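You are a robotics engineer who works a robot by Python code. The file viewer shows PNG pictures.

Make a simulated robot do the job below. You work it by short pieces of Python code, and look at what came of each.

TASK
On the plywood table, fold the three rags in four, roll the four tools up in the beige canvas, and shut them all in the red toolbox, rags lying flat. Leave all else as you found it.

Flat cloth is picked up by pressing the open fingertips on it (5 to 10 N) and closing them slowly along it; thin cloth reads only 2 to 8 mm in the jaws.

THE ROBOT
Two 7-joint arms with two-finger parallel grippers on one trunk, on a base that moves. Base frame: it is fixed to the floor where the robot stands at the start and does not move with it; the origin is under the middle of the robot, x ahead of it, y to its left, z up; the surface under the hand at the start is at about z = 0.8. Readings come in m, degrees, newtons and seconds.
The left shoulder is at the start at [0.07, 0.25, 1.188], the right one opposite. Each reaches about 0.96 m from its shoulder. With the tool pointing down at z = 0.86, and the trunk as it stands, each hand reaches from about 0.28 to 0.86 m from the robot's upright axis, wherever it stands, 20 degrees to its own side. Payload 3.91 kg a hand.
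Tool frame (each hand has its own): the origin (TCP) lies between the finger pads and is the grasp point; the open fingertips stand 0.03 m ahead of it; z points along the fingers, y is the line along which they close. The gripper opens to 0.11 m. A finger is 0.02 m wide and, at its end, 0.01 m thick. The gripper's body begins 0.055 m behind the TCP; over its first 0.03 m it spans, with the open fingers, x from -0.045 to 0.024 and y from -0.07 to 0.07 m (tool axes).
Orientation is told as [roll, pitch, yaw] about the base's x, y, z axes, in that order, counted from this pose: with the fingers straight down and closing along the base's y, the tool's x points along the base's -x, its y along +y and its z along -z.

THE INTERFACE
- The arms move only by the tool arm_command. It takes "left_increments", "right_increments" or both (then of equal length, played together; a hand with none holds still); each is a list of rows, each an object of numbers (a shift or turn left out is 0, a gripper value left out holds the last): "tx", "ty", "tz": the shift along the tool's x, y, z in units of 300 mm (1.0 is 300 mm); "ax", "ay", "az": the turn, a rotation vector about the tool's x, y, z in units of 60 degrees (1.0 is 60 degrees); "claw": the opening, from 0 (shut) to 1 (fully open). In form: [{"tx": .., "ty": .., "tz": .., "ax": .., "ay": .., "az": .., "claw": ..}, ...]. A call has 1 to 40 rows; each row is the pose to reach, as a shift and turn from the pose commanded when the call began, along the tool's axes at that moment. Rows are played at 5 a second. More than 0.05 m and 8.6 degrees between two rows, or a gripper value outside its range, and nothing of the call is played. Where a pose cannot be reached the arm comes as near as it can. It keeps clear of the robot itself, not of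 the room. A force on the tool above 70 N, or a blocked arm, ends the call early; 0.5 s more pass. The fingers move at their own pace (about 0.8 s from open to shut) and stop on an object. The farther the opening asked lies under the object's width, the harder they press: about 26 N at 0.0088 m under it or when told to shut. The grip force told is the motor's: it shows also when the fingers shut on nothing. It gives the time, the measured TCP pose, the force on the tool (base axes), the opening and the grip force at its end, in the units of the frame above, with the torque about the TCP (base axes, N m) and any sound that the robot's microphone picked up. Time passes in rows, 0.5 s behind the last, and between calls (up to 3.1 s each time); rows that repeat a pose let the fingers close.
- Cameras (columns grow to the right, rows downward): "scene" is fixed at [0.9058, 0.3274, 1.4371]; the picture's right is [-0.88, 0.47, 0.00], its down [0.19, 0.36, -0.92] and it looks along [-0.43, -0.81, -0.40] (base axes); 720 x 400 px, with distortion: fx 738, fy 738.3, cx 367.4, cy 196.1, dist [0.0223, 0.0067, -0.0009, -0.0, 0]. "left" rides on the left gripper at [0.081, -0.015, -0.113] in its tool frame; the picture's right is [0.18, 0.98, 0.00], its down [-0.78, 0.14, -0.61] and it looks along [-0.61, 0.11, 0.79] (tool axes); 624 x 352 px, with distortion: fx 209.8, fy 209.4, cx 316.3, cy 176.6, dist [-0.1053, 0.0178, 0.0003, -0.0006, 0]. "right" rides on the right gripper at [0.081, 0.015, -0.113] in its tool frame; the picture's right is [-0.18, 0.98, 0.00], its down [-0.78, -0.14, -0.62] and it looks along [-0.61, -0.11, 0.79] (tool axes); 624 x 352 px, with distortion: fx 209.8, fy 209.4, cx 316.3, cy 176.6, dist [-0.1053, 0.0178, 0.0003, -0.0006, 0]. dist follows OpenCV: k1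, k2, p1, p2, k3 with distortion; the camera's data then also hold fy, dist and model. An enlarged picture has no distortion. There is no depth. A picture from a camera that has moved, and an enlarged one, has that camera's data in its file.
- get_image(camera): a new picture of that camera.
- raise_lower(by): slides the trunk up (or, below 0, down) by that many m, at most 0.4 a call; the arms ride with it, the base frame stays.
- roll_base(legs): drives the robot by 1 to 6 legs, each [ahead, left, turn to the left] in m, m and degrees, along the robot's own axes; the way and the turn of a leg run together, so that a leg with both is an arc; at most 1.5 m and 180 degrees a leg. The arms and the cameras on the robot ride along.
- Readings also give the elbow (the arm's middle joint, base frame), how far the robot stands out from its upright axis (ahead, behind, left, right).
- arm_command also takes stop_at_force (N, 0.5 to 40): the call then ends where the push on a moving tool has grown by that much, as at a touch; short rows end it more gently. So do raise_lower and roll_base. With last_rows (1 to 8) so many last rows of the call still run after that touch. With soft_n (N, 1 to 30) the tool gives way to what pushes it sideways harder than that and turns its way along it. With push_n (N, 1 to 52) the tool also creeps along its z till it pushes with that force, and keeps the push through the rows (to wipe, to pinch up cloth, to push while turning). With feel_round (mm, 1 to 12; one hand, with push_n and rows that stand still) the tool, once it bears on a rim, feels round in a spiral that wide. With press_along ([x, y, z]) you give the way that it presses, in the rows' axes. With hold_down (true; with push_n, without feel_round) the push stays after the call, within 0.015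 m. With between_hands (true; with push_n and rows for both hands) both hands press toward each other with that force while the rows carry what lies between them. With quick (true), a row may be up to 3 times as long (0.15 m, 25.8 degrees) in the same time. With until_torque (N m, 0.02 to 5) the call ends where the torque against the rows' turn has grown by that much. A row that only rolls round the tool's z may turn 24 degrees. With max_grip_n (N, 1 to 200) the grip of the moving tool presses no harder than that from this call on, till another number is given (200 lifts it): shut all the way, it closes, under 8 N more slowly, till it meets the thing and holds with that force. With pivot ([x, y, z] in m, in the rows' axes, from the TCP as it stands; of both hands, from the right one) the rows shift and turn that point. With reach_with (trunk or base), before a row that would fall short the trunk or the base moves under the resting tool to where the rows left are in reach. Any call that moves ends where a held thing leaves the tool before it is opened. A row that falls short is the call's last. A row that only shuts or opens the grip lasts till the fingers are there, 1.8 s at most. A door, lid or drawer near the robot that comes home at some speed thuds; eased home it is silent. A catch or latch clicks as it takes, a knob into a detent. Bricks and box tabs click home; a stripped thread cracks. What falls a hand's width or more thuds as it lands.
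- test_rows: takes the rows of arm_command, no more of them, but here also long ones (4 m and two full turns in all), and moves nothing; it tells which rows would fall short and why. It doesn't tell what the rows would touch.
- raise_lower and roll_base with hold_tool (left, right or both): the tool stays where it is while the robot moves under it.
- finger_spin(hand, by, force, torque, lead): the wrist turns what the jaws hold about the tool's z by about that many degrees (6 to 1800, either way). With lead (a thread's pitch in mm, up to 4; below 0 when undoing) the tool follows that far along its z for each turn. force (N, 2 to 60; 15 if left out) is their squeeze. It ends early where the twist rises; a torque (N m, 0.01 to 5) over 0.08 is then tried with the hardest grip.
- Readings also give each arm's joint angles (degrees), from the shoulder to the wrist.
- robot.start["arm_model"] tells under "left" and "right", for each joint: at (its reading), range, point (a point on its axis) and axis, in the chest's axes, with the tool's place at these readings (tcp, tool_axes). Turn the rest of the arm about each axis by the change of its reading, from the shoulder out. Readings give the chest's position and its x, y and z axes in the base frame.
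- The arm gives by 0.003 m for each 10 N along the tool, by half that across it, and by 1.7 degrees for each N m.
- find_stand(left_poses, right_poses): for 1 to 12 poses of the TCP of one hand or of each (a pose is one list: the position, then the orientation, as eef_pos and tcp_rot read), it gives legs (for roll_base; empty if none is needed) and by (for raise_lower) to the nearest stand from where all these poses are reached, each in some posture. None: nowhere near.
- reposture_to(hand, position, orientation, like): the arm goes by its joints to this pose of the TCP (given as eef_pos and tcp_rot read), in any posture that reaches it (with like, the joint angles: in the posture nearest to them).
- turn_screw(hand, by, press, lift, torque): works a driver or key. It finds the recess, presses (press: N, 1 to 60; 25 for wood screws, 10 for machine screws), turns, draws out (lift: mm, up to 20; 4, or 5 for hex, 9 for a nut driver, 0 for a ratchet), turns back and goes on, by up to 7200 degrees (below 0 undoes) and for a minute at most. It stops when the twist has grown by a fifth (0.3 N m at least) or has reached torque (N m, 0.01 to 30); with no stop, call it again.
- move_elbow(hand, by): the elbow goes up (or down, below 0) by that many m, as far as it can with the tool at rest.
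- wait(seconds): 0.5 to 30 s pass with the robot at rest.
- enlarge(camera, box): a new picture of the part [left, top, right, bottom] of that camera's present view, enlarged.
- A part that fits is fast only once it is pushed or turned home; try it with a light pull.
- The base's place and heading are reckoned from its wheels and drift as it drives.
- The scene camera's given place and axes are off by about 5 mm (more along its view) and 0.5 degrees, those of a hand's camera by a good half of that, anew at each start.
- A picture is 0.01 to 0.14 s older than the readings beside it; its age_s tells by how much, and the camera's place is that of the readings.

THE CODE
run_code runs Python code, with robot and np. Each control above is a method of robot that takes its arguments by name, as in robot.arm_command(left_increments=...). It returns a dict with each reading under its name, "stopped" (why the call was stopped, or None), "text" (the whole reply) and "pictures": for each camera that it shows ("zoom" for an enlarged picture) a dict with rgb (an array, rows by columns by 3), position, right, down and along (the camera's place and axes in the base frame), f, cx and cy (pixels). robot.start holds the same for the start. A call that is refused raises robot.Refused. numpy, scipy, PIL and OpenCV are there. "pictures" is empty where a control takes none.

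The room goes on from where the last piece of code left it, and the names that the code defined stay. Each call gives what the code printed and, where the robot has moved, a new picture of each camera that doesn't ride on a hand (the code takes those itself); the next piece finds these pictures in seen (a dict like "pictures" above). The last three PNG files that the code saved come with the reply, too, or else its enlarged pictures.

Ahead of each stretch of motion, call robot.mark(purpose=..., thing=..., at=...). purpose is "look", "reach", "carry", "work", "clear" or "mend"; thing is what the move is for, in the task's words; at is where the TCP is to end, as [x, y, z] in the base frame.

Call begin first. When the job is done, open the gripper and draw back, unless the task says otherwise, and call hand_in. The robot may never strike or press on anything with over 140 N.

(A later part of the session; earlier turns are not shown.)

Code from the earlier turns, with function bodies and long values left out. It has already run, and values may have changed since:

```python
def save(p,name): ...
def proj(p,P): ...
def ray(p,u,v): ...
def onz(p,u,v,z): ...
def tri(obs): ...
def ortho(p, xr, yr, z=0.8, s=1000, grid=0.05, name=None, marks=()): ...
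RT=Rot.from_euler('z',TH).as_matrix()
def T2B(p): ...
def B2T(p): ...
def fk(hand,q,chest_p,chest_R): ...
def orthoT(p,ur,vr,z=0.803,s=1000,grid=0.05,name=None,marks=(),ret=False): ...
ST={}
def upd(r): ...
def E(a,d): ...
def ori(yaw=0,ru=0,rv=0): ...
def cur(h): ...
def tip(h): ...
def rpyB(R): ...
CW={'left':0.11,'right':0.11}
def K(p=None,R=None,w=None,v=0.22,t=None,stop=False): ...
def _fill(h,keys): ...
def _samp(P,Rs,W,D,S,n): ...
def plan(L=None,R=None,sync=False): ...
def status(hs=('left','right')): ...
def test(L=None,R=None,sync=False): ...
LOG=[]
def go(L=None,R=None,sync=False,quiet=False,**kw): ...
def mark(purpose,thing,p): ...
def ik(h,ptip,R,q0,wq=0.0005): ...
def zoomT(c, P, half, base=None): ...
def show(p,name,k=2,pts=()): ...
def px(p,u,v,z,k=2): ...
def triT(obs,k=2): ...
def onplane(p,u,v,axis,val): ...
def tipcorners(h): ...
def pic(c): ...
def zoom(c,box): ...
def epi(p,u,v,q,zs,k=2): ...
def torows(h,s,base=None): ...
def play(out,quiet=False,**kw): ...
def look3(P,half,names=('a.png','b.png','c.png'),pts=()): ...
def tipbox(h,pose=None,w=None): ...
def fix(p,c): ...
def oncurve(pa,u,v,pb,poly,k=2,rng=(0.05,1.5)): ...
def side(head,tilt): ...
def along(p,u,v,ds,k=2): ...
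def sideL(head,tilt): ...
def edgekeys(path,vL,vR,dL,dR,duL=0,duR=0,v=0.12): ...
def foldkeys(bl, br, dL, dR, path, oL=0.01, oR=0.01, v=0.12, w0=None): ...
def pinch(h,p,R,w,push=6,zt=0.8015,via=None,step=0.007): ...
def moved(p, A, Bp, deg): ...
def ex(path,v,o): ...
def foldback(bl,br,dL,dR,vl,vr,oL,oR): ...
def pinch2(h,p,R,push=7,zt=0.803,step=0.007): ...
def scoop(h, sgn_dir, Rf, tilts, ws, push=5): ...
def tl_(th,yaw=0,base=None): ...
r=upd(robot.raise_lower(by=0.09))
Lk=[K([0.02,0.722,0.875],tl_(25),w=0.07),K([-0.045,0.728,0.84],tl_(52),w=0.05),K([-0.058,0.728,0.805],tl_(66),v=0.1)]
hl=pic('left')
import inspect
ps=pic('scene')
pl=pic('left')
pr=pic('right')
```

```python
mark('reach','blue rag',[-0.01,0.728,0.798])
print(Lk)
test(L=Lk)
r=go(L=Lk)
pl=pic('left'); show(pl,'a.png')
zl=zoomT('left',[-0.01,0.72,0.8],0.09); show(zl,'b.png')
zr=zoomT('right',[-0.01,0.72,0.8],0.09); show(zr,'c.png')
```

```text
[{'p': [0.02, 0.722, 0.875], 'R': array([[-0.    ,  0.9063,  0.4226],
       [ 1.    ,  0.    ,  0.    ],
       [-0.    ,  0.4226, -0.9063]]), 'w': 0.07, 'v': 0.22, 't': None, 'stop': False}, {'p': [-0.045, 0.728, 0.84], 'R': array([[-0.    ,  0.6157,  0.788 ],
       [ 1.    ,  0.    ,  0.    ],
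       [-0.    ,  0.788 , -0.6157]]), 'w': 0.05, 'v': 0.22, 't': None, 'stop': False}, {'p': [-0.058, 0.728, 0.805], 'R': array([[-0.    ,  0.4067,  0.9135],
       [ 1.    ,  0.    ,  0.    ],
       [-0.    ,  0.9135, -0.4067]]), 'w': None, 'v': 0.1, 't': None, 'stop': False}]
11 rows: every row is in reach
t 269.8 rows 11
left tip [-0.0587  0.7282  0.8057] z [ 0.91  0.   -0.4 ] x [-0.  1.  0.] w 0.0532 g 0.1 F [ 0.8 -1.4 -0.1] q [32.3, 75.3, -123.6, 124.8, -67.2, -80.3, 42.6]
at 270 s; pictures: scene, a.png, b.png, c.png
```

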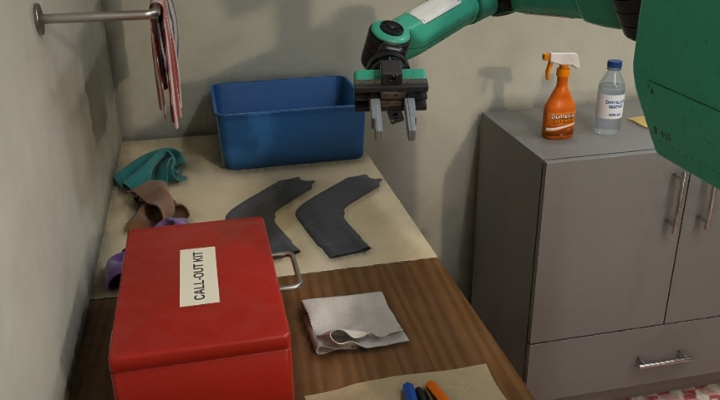

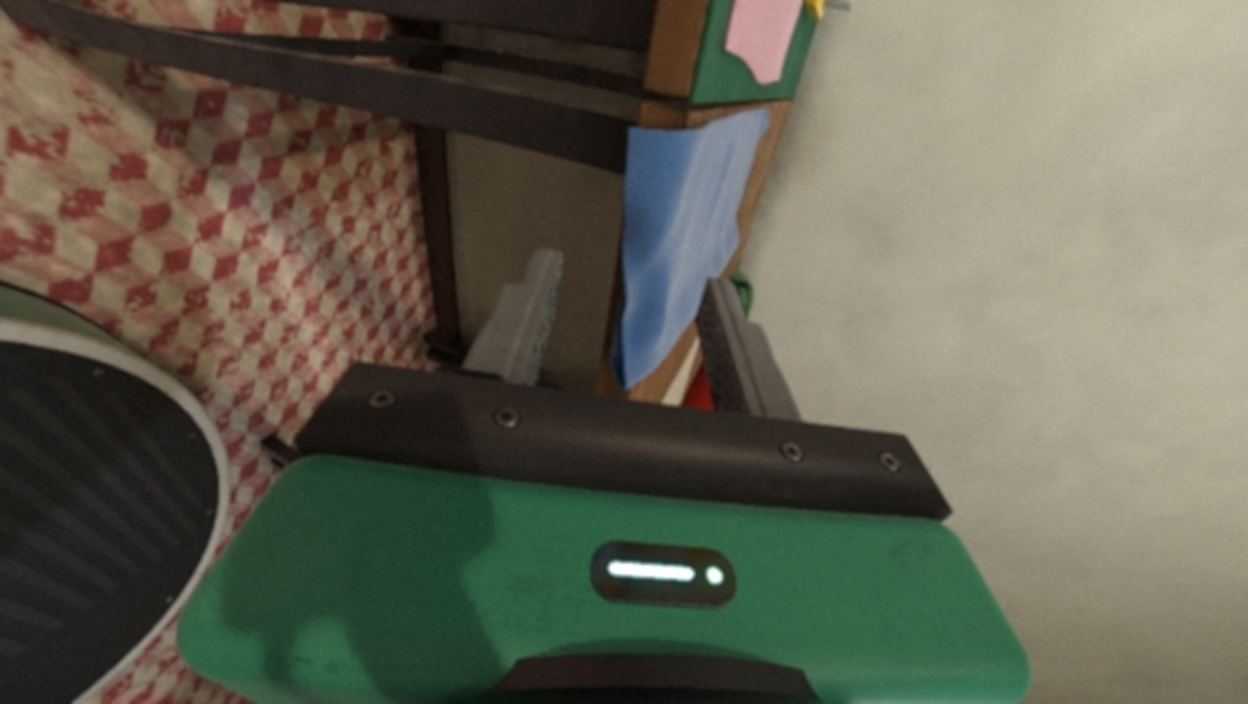

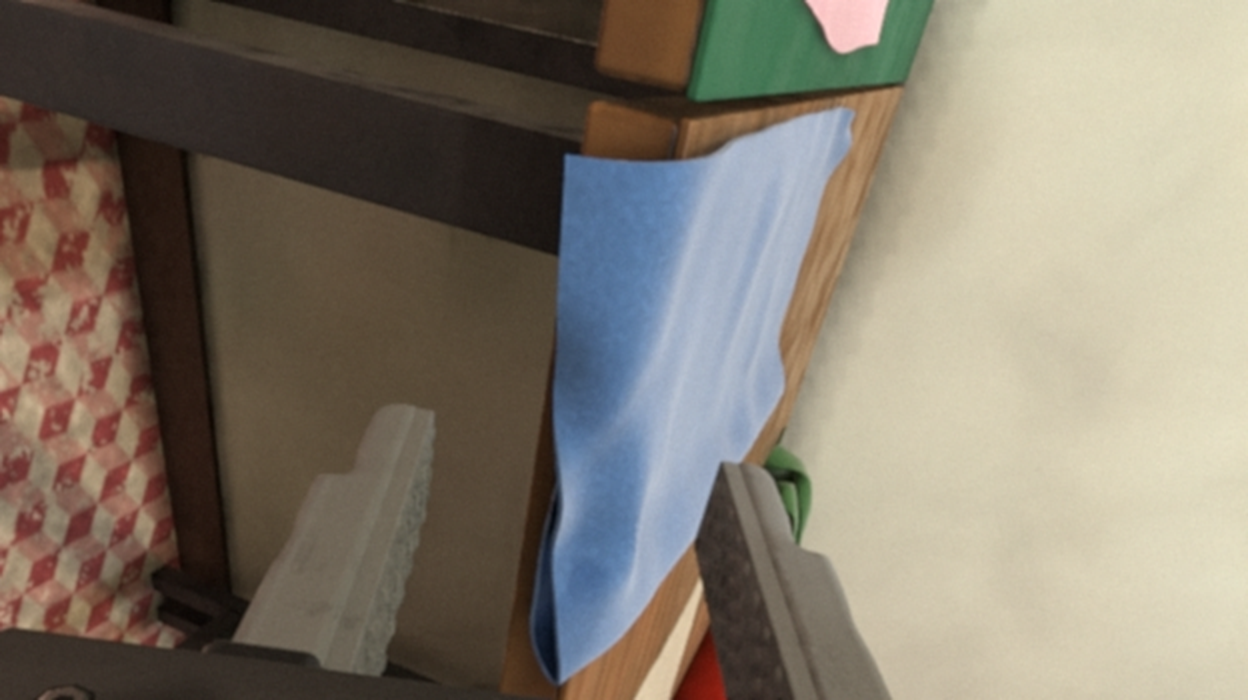

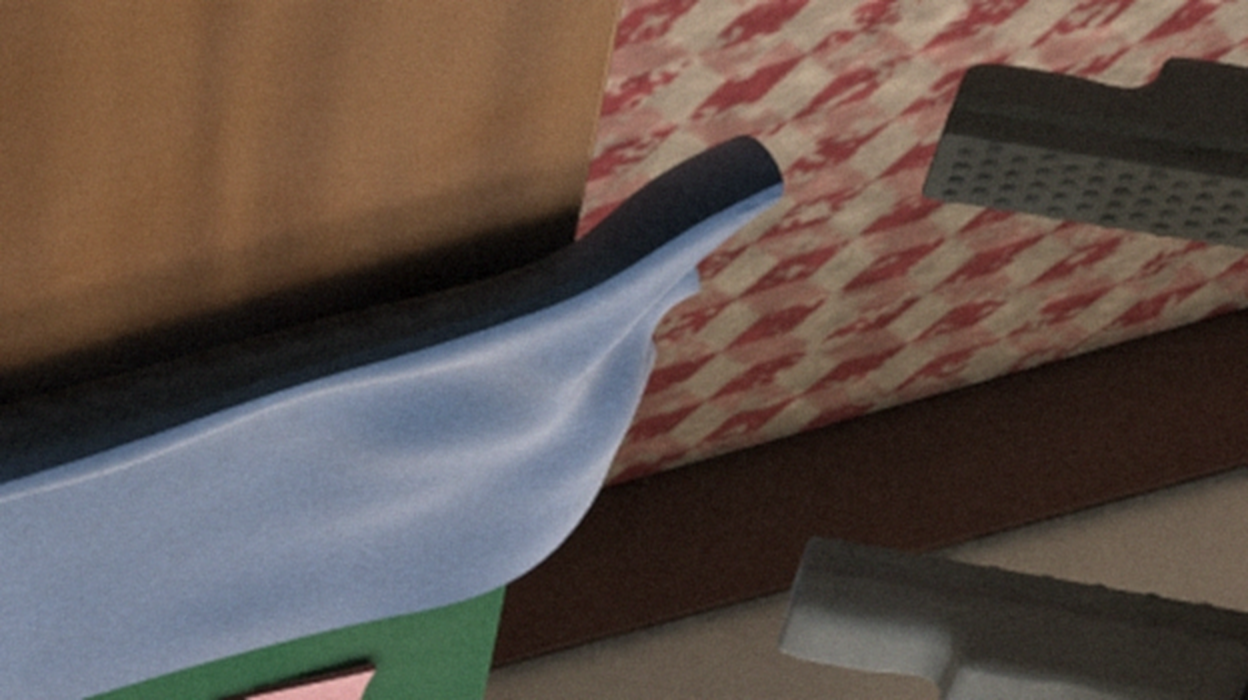

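```python
print(triT([(zl,556,683),(zr,782,187)]))
print(triT([(zl,533,632),(zr,748,137)]))
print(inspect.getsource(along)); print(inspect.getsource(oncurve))
# table edge points
print('edge in right cam',px(zr,578,238,0.7995),px(zr,620,5,0.7995))
print('edge in left cam',px(zl,682,125,0.7995),px(zl,565,697,0.7995))
for u in (-0.005,-0.01,-0.02,-0.03):
    print(u,[along(zl,x,y,0,u) if False else None for x,y in[(567,155)]])
def ray(p,u,v,k=2):
    a=px(p,u,v,0.7,k); c=B2T(p['position']); d=a-c; d/=np.linalg.norm(d); return c,d
def atax(p,u,v,ax,val):
    c,d=ray(p,u,v); return (c+d*(val-c[ax])/d[ax]).round(4)
for u in (-0.005,-0.01,-0.02,-0.03):
    print(u,atax(zl,567,155,0,u),atax(zl,555,300,0,u),atax(zl,555,420,0,u),atax(zl,557,490,0,u),'tbl bottom',atax(zl,585,150,0,u))
for v in (0.66,0.68,0.70,0.72):
    print(v,atax(zr,698,285,1,v),atax(zr,655,345,1,v),atax(zr,625,440,1,v))
```

```text
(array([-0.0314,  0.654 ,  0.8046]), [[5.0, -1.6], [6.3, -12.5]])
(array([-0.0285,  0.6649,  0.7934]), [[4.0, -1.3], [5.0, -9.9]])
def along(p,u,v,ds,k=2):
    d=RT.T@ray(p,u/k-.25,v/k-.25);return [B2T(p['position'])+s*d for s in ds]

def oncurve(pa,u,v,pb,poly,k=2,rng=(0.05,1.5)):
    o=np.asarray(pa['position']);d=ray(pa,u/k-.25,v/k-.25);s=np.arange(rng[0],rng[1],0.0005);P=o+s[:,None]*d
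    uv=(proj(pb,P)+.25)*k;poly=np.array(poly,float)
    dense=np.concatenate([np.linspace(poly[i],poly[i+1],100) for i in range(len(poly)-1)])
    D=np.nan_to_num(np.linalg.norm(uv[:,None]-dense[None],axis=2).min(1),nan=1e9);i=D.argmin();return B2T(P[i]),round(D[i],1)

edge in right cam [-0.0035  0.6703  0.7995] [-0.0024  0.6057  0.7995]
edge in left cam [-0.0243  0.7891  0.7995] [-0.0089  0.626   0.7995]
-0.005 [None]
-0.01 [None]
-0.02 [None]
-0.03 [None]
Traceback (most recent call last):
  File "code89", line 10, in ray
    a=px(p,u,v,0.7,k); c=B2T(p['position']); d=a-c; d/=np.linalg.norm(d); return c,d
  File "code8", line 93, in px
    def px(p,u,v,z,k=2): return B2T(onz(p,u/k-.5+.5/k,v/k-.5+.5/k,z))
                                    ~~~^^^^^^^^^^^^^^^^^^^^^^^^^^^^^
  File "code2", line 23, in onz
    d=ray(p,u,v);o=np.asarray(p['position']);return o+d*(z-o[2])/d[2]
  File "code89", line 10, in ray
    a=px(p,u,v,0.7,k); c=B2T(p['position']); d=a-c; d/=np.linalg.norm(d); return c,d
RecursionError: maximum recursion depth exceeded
at 270 s; pictures: none, as the robot has not moved
```

```python
import linecache
src=''.join(linecache.getlines('code2'))
i=src.index('def ray(');j=src.index('def onz(');exec(src[i:j],globals())
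def atax(p,u,v,ax,val,k=2):
    c=B2T(p['position']);d=RT.T@ray(p,u/k-.25,v/k-.25); return (c+d*(val-c[ax])/d[ax]).round(4)
for u in (-0.005,-0.015,-0.025,-0.035):
    print(u,atax(zl,567,155,0,u),atax(zl,555,300,0,u),atax(zl,555,420,0,u),atax(zl,557,490,0,u),'tbl bottom',atax(zl,585,150,0,u),'top',atax(zl,682,125,0,u))
for v in (0.66,0.68,0.70,0.72,0.75):
    print(v,atax(zr,698,285,1,v),atax(zr,655,345,1,v),atax(zr,625,440,1,v),atax(zr,570,540,1,v))
print(B2T(zl['position']),B2T(zr['position']))
show(zl,'b.png',pts=[[-0.005,0.785,0.7995],[-0.005,0.72,0.7995],[-0.005,0.63,0.7995],[-0.005,0.785,0.7745],[-0.005,0.63,0.7745]])
```

```text
-0.005 [-0.005   0.7757  0.7694] [-0.005   0.7443  0.7722] [-0.005   0.7142  0.7778] [-0.005   0.6943  0.7821] tbl bottom [-0.005   0.7777  0.7735] top [-0.005   0.787   0.7939]
-0.015 [-0.015   0.7774  0.7736] [-0.015   0.7476  0.7762] [-0.015   0.719   0.7815] [-0.015   0.7002  0.7856] tbl bottom [-0.015   0.7792  0.7774] top [-0.015   0.7881  0.7968]
-0.025 [-0.025   0.779   0.7777] [-0.025   0.7509  0.7802] [-0.025   0.7239  0.7852] [-0.025   0.7061  0.7891] tbl bottom [-0.025   0.7808  0.7813] top [-0.025   0.7891  0.7997]
-0.035 [-0.035   0.7807  0.7819] [-0.035   0.7542  0.7842] [-0.035   0.7287  0.789 ] [-0.035   0.712   0.7926] tbl bottom [-0.035   0.7823  0.7853] top [-0.035   0.7902  0.8026]
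0.66 [-0.0185  0.66    0.8139] [-0.0122  0.66    0.8198] [-0.0074  0.66    0.8308] [0.0011 0.66   0.8416]
0.68 [-0.0214  0.68    0.8065] [-0.0149  0.68    0.8126] [-0.01    0.68    0.8239] [-0.0012  0.68    0.835 ]
0.7 [-0.0244  0.7     0.7991] [-0.0177  0.7     0.8053] [-0.0126  0.7     0.8169] [-0.0036  0.7     0.8285]
0.72 [-0.0273  0.72    0.7917] [-0.0204  0.72    0.7981] [-0.0152  0.72    0.81  ] [-0.0059  0.72    0.8219]
0.75 [-0.0317  0.75    0.7806] [-0.0245  0.75    0.7873] [-0.0191  0.75    0.7997] [-0.0095  0.75    0.812 ]
[-0.1967  0.8074  0.8492] [ 0.082  -0.026   1.0676]
at 270 s; pictures: b.png
```

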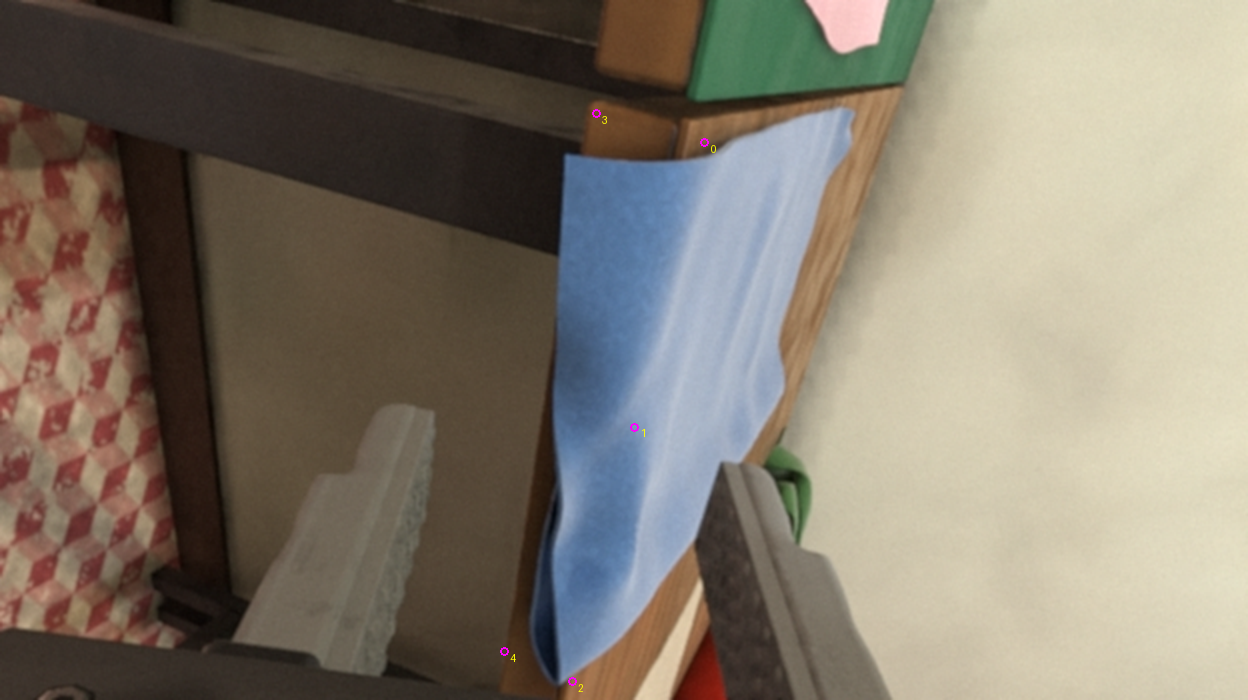

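```python
Lk=[K([-0.032,0.716,0.794],tl_(68),w=0.05,v=0.1),K([0.001,0.713,0.794],tl_(68),w=0.05,v=0.08),K([0.0,0.713,0.821],tl_(68),w=0.04,v=0.07),K([-0.006,0.713,0.808],tl_(66),w=0.0,t=0.7),K(t=0.3)]
test(L=Lk)
r=go(L=Lk)
zl=zoomT('left',[-0.0,0.72,0.8],0.09); show(zl,'b.png')
zr=zoomT('right',[-0.0,0.72,0.8],0.09); show(zr,'c.png')
```

```text
12 rows: every row is in reach
t 272.3 rows 12
left tip [-0.0015  0.7125  0.7906] z [ 0.89 -0.02 -0.45] x [ 0.01  1.   -0.02] w 0.0285 g 25.6 F [ 13.3  -7.5 -57.1] q [37.7, 73.0, -120.2, 124.1, -58.2, -73.1, 40.1]
at 274 s; pictures: scene, b.png, c.png
```

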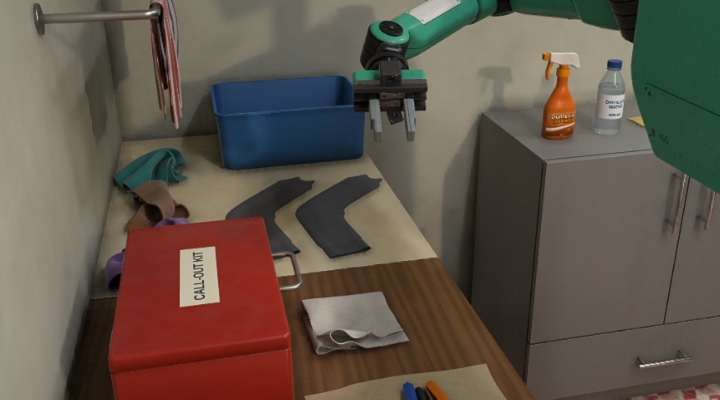

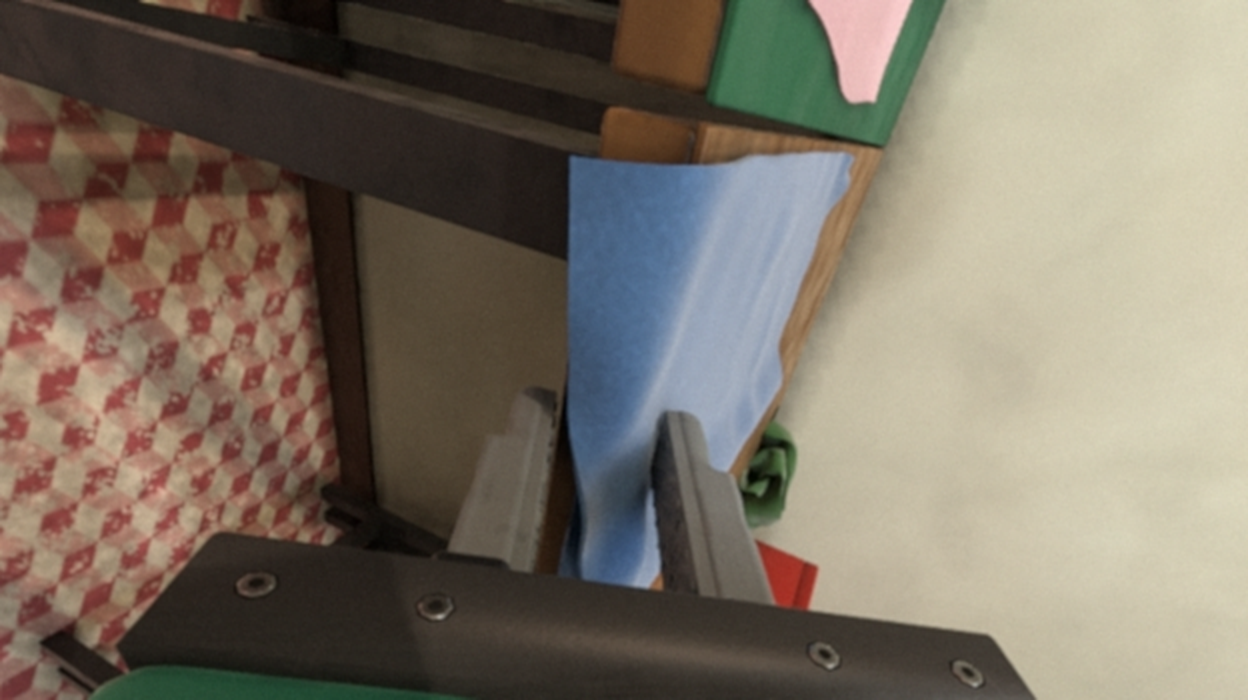

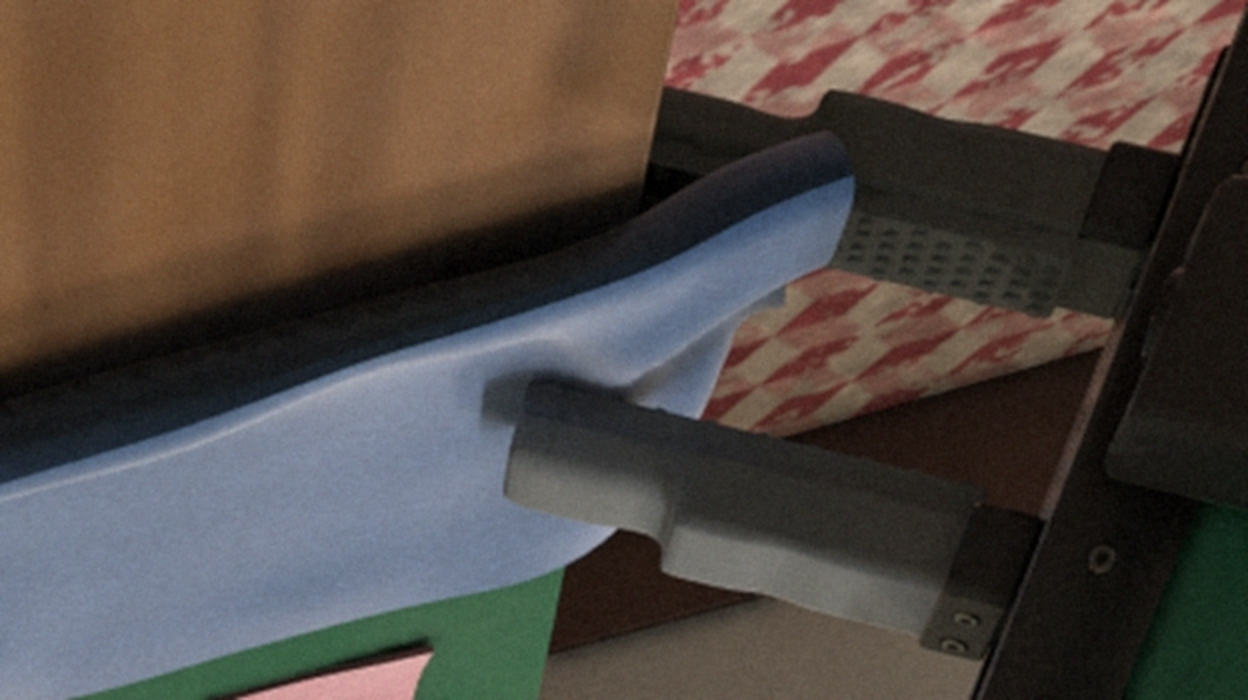

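```python
print(LOG[-1])
p,R=cur('left');t=tip('left');w=ST['left_width']
up=t+R[:,1]*w/2; lo=t-R[:,1]*w/2
print(up,lo)
print('upper tip by right cam',atax(zr,528,383,1,0.7025),atax(zr,505,492,1,0.7025),atax(zr,505,492,1,0.7225))
print('lower step by right cam',atax(zr,828,92,1,0.7025),'upper step',atax(zr,662,570,1,0.7225),atax(zr,662,570,1,0.7025))
print('edge',px(zr,640,205,0.7995),px(zr,677,5,0.7995),px(zr,563,570,0.7995),px(zr,547,695,0.7995))
show(zr,'c.png',pts=[up+[0,-0.01,0],up+[0,0.01,0],up+0.01*R[:,1]+[0,-0.01,0],up+0.01*R[:,1]+[0,0.01,0],lo+[0,-0.01,0],lo-0.01*R[:,1]+[0,-0.01,0]])
```

```text
time: 272.3
left_eef_pos: [0.4056, 0.0475, 0.804]
left_tcp_rot: [63.4, -1.3, -105.6]
left_contact_force: [10.9, -10.7, -57.1]
left_wrist_torque: [-0.14, 0.98, 0.0]
left_width: 0.0285
left_finger_force: 25.6
left_joint angles: [37.7, 73.0, -120.2, 124.1, -58.2, -73.1, 40.1]
left_elbow: [0.3078, 0.3482, 1.1521]
right_eef_pos: [0.389, -0.5767, 1.1006]
right_tcp_rot: [-0.5, -68.0, 65.1]
right_contact_force: [-0.3, -0.3, 0.0]
right_wrist_torque: [0.0, 0.03, 0.01]
right_width: 0.0365
right_finger_force: 0.1
right_joint angles: [61.7, 81.0, -74.3, 121.8, 145.4, -40.0, -76.8]
right_elbow: [-0.0339, -0.8749, 1.2299]
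left joints allow a turn about the tool's z of: [210.0, -130.0]
trunk travel left (down, up): [-0.7, 0.24]
robot x, y, heading: [-0.0004, -0.2187, -15.7]
stands out: [0.52, 0.29, 0.71, 0.71]
chest position: [0.0087, -0.2167, 1.2637]
chest axes: [[0.963, -0.2694, -0.0063], [0.2694, 0.963, -0.0026], [0.0067, 0.0008, 1.0]]
[0.0049 0.7128 0.8033] [-0.0079  0.7123  0.7778]
upper tip by right cam [0.0104 0.7025 0.8048] [0.0148 0.7025 0.8187] [0.0129 0.7225 0.8119]
lower step by right cam [-0.0355  0.7025  0.7785] upper step [-0.0106  0.7225  0.8292] [-0.008   0.7025  0.8355]
edge [-0.0032  0.6668  0.7995] [-0.0022  0.6118  0.7995] [-0.0037  0.8017  0.7995] [-0.0061  0.865   0.7995]
at 274 s; pictures: c.png
```

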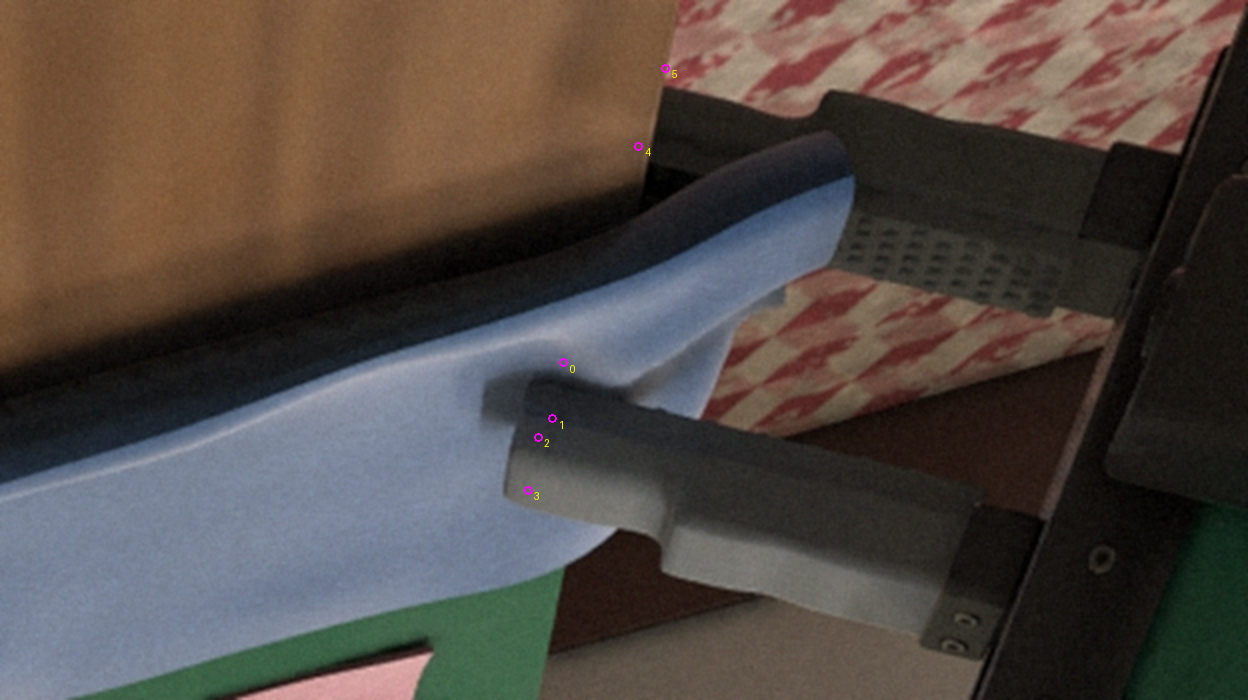

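```python
mark('mend','blue rag',[-0.012,0.713,0.808])
Rc=tl_(66); base=(np.array([-0.006,0.713,0.808])-0.03*Rc[:,2],Rc)
s=[(np.array([-0.003,0.713,0.798]),Rc,0.034),(np.array([-0.001,0.713,0.794]),Rc,0.046),(np.array([-0.003,0.713,0.794]),Rc,0.046),(np.array([-0.006,0.713,0.794]),Rc,0.046)]
r=upd(robot.arm_command(left_increments=torows('left',s,base)));CW['left']=0.046;print(r['stopped']);status(['left'])
r=go(L=[K([-0.0075,0.713,0.822],Rc,w=0.04,t=1.0)],stop_at_force=6)
zl=zoomT('left',[-0.0,0.72,0.8],0.09); show(zl,'b.png')
zr=zoomT('right',[-0.0,0.72,0.8],0.09); show(zr,'c.png')
```

```text
None
left tip [-0.0051  0.7131  0.7933] z [ 0.91  0.   -0.41] x [-0.  1.  0.] w 0.0455 g 0.1 F [ 0.8 -1.3 -0.2] q [36.3, 72.0, -119.9, 123.0, -60.1, -76.1, 40.1]
t 276.7 rows 5
left tip [-0.0081  0.7127  0.823 ] z [ 0.91  0.   -0.41] x [-0.  1. -0.] w 0.0425 g 0.0 F [ 0.6 -1.3 -0.1] q [37.0, 75.7, -119.2, 128.0, -60.0, -75.1, 37.6]
at 277 s; pictures: scene, b.png, c.png
```

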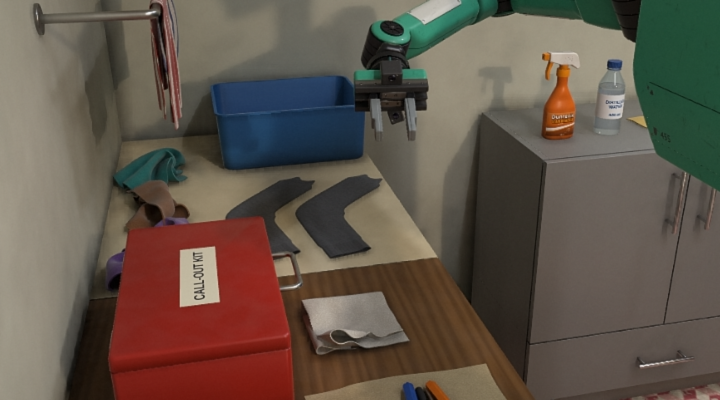

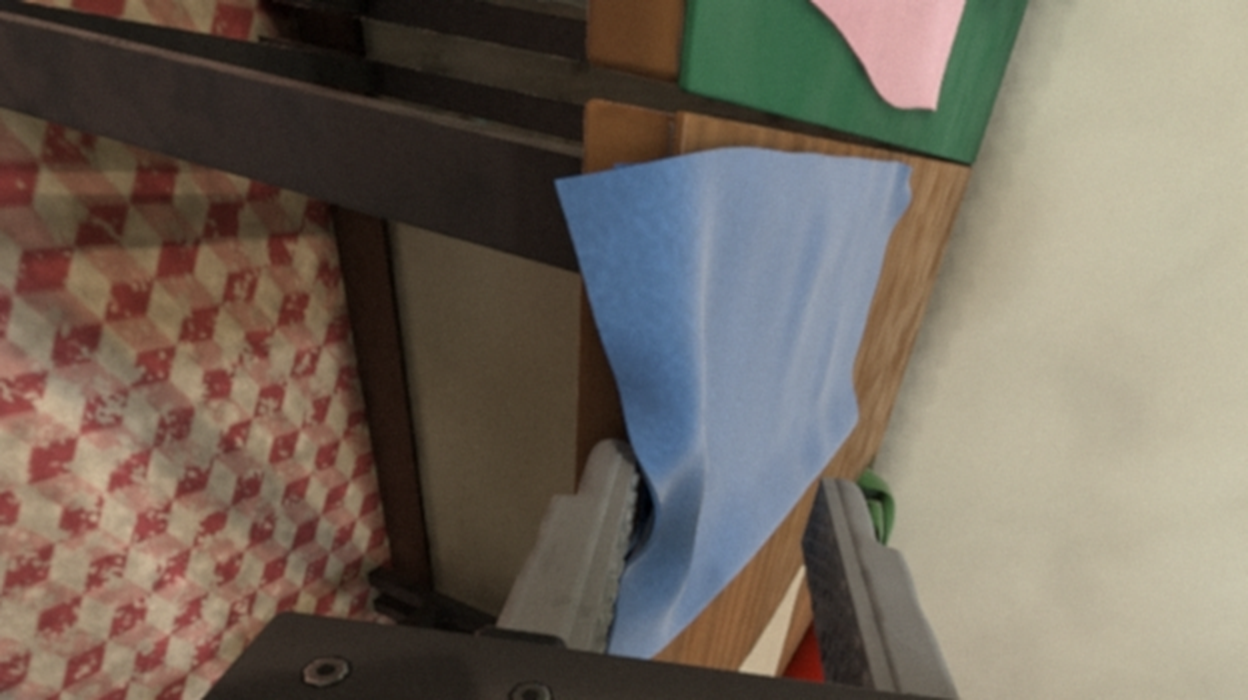

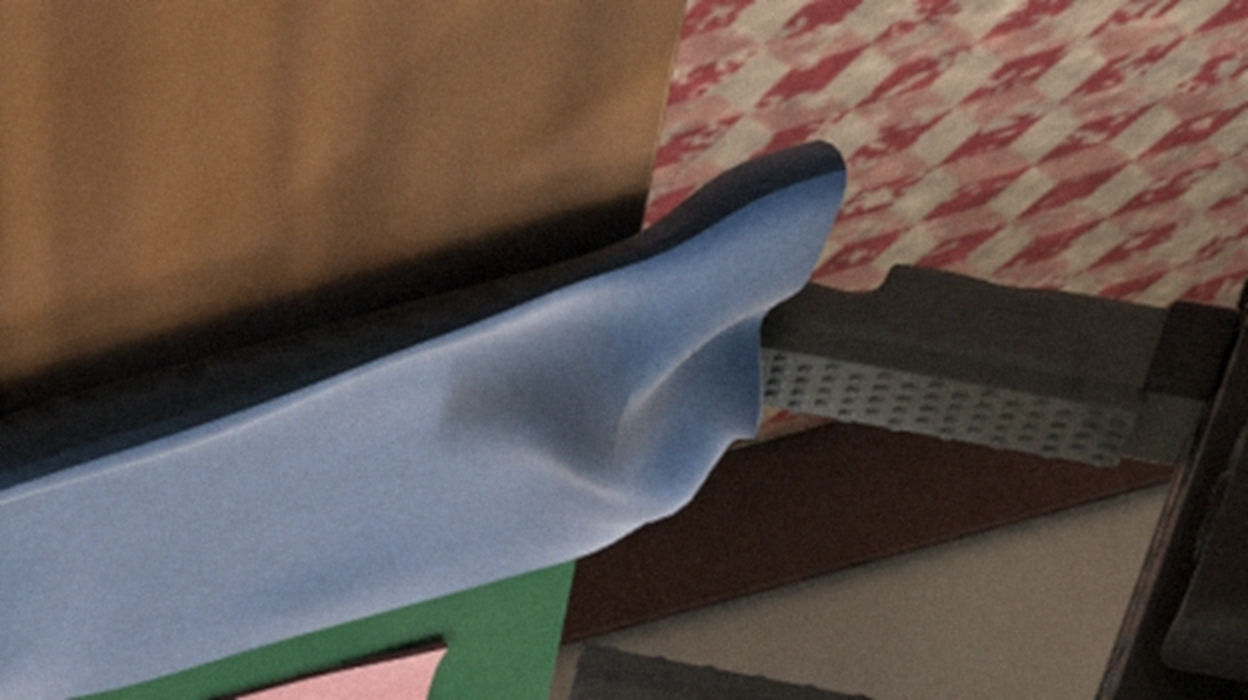

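```python
zl2=zoomT('left',[-0.018,0.713,0.808],0.03); 
im=zl2['rgb'].astype(float); im=(255*(im/255)**0.6).astype(np.uint8); show(dict(zl2,rgb=im),'b.png')
zr2=zoomT('right',[-0.018,0.713,0.808],0.04); show(zr2,'c.png')
```

```text
at 277 s; pictures: b.png, c.png
```

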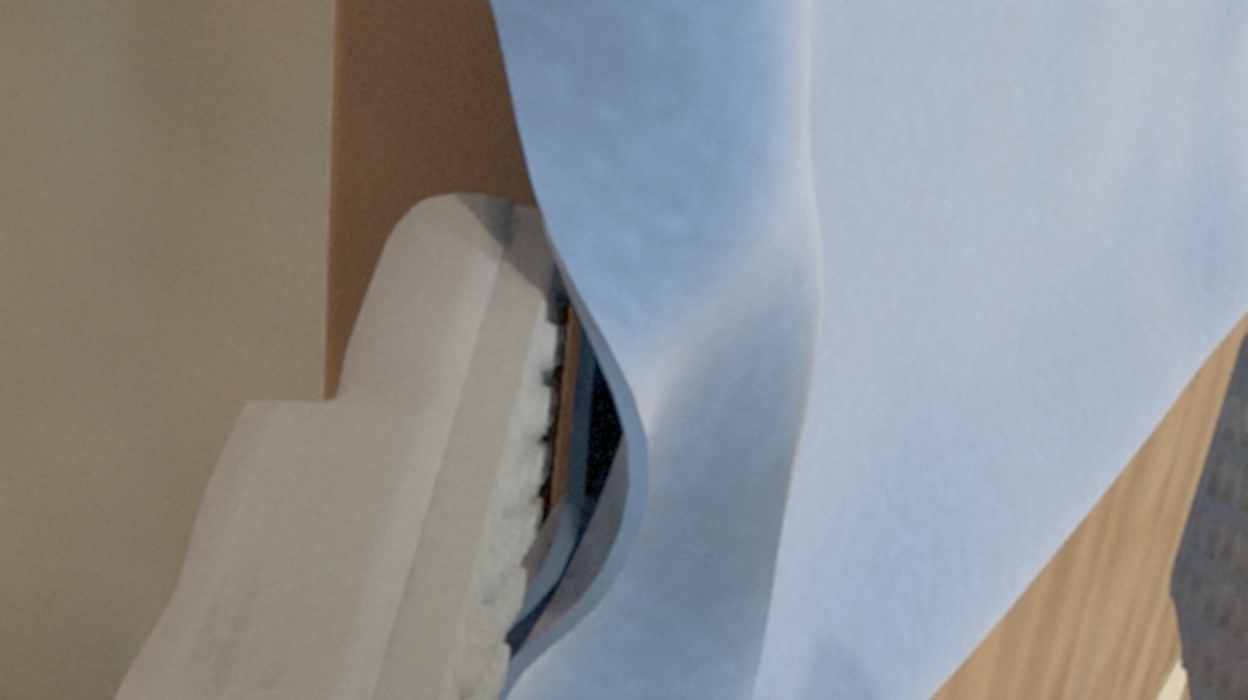

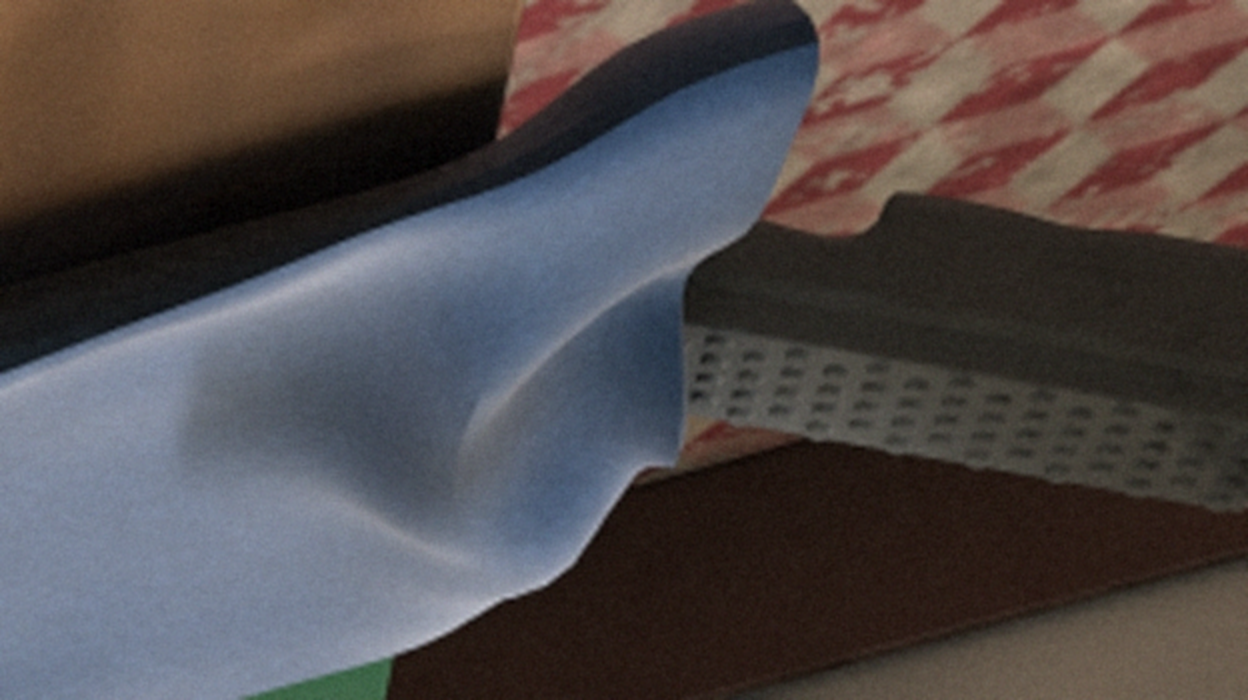

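```python
mark('reach','blue rag',[-0.004,0.713,0.81])
r=go(L=[K([-0.005,0.712,0.8265],tl_(68),w=0.04,t=0.3),K([0.002,0.712,0.827],tl_(68),w=0.04,t=0.4),K([-0.004,0.712,0.811],tl_(66),w=0.0,t=0.7),K(t=0.3)])
zl=zoomT('left',[-0.0,0.72,0.8],0.06); show(zl,'b.png')
zr=zoomT('right',[-0.0,0.72,0.8],0.07); show(zr,'c.png')
```

```text
t 278.7 rows 9
left tip [-0.0032  0.7124  0.8126] z [ 0.92  0.   -0.4 ] x [-0.  1.  0.] w 0.0027 g 26.3 F [1.2 1.9 6.3] q [38.0, 73.8, -120.4, 125.8, -59.8, -75.9, 38.5]
at 279 s; pictures: scene, b.png, c.png
```

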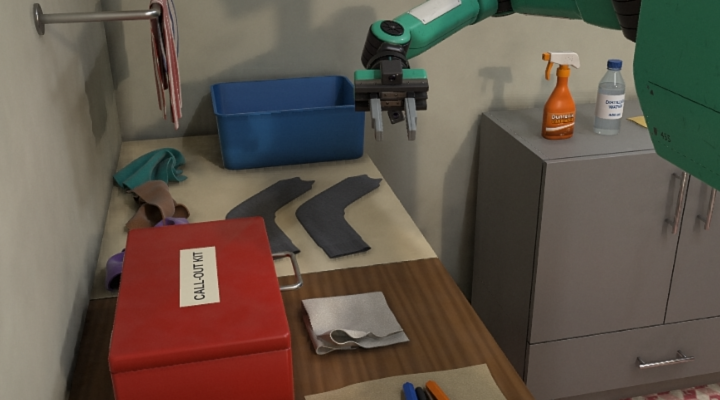

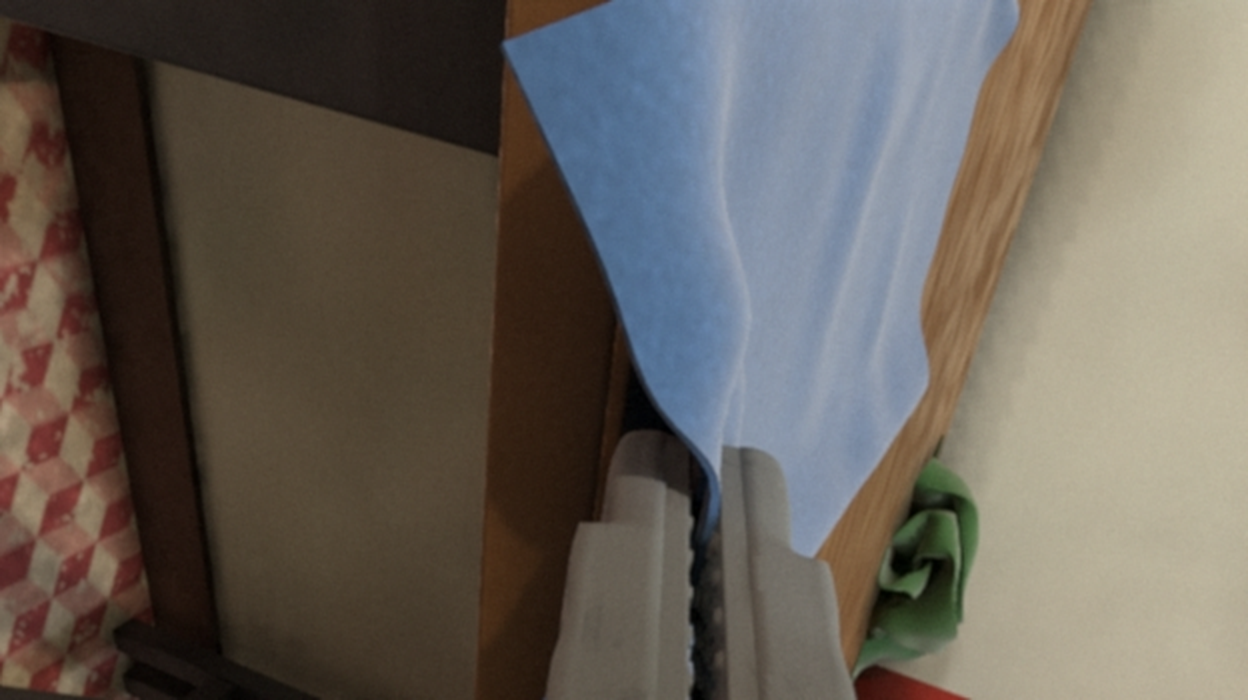

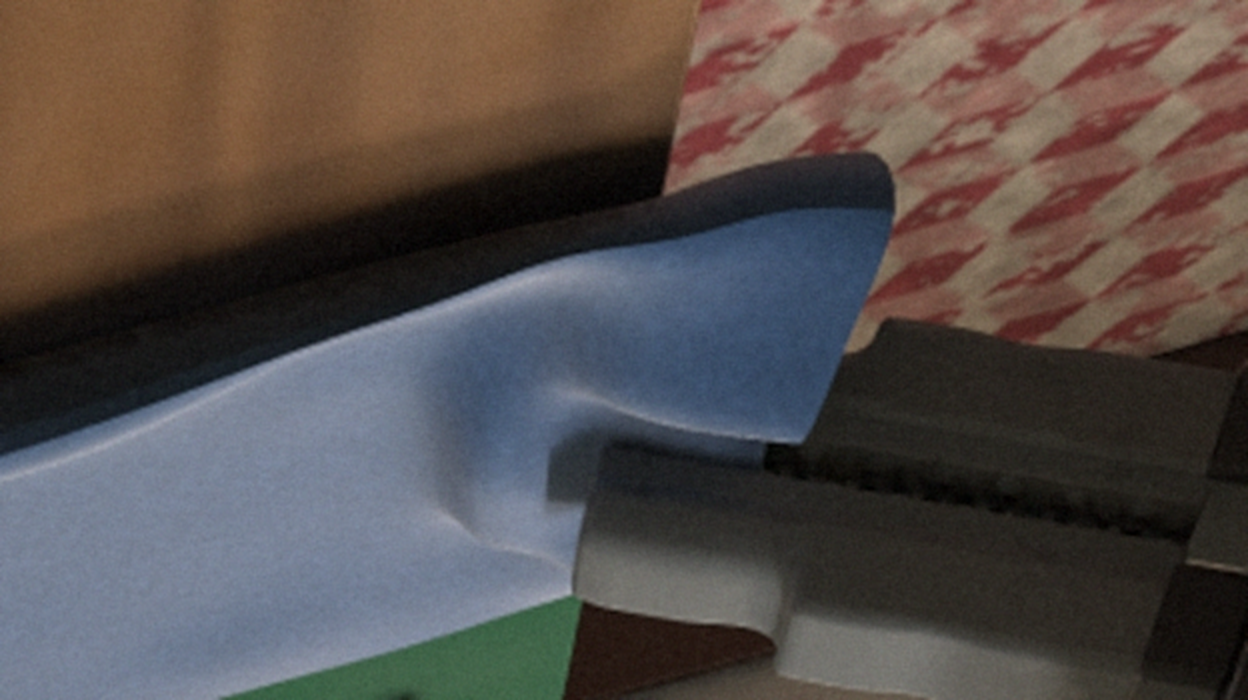

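```python
mark('work','blue rag',[0.215,0.712,0.82])
Lk=[K([0.006,0.712,0.84],tl_(58),v=0.12),K([0.04,0.712,0.88],tl_(38),v=0.12),K([0.11,0.712,0.905],tl_(2),v=0.12),K([0.175,0.712,0.868],tl_(-28),v=0.12)]
test(L=Lk+[K([0.215,0.712,0.822],tl_(-45))])
r=go(L=Lk)
zl=zoomT('left',[0.17,0.72,0.83],0.12); show(zl,'b.png')
zr=zoomT('right',[0.17,0.72,0.83],0.12); show(zr,'c.png')
```

```text
18 rows: every row is in reach
t 282.2 rows 15
left tip [0.1752 0.7103 0.8639] z [-0.48  0.   -0.88] x [0. 1. 0.] w 0.0027 g 26.2 F [-0.3  0.6 -0.8] q [76.6, 50.4, -100.7, 83.6, 99.3, -91.8, -57.4]
at 282 s; pictures: scene, b.png, c.png
```

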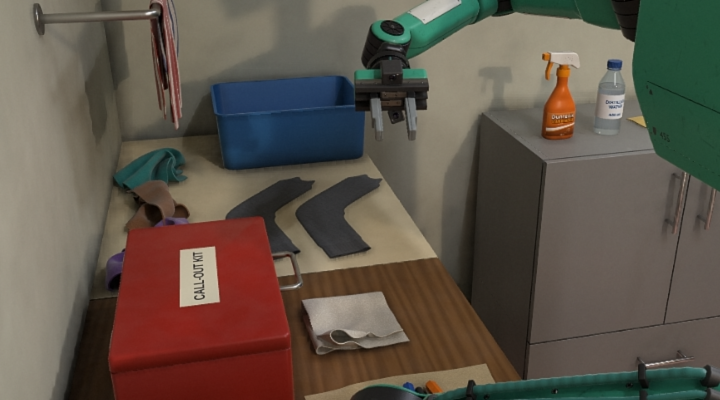

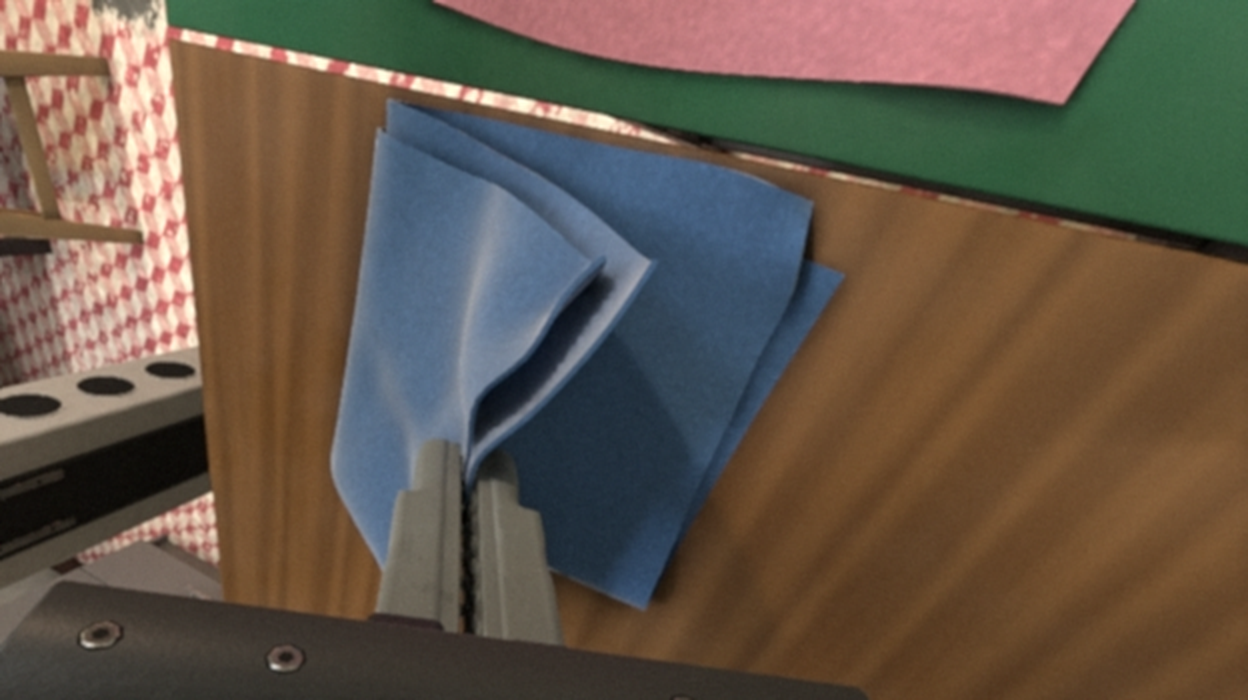

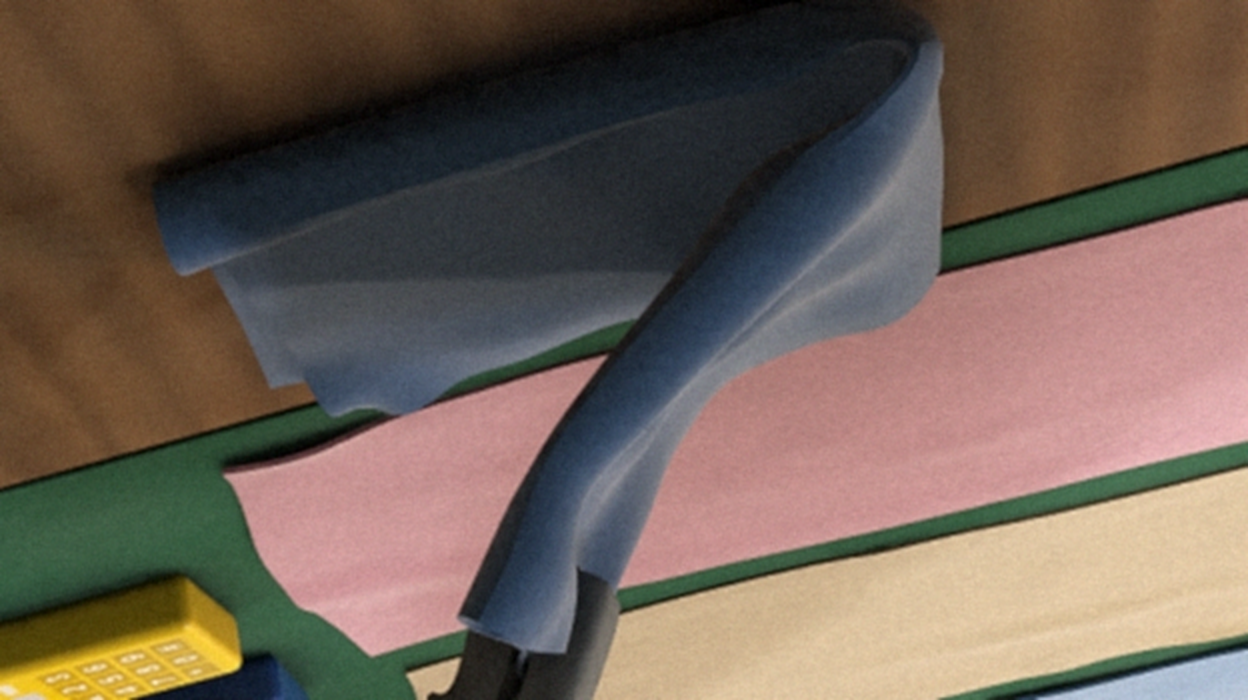

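```python
for q in [(843,275,0.802),(645,608,0.81),(812,203,0.808),(390,102,0.808),(378,130,0.815),(332,465,0.815)]: print(q,px(zl,*q))
print(triT([(zl,645,608),(zr,170,240)]),triT([(zl,843,275),(zr,271,387)]))
print(atax(zr,940,100,1,0.66),atax(zr,462,620,1,0.655),atax(zr,570,653,1,0.70))
```

```text
(843, 275, 0.802) [0.2414 0.7746 0.802 ]
(645, 608, 0.81) [0.234  0.6579 0.81  ]
(812, 203, 0.808) [0.2268 0.7878 0.808 ]
(390, 102, 0.808) [0.1014 0.7885 0.808 ]
(378, 130, 0.815) [0.1026 0.7813 0.815 ]
(332, 465, 0.815) [0.091  0.6613 0.815 ]
(array([0.2342, 0.6583, 0.8106]), [[0.2, 0.2], [0.6, -0.1]]) (array([0.2421, 0.7743, 0.7994]), [[1.1, 0.6], [1.6, -0.4]])
[0.0945 0.66   0.8232] [0.1892 0.655  0.8849] [0.1758 0.7    0.8834]
at 282 s; pictures: none, as the robot has not moved
```

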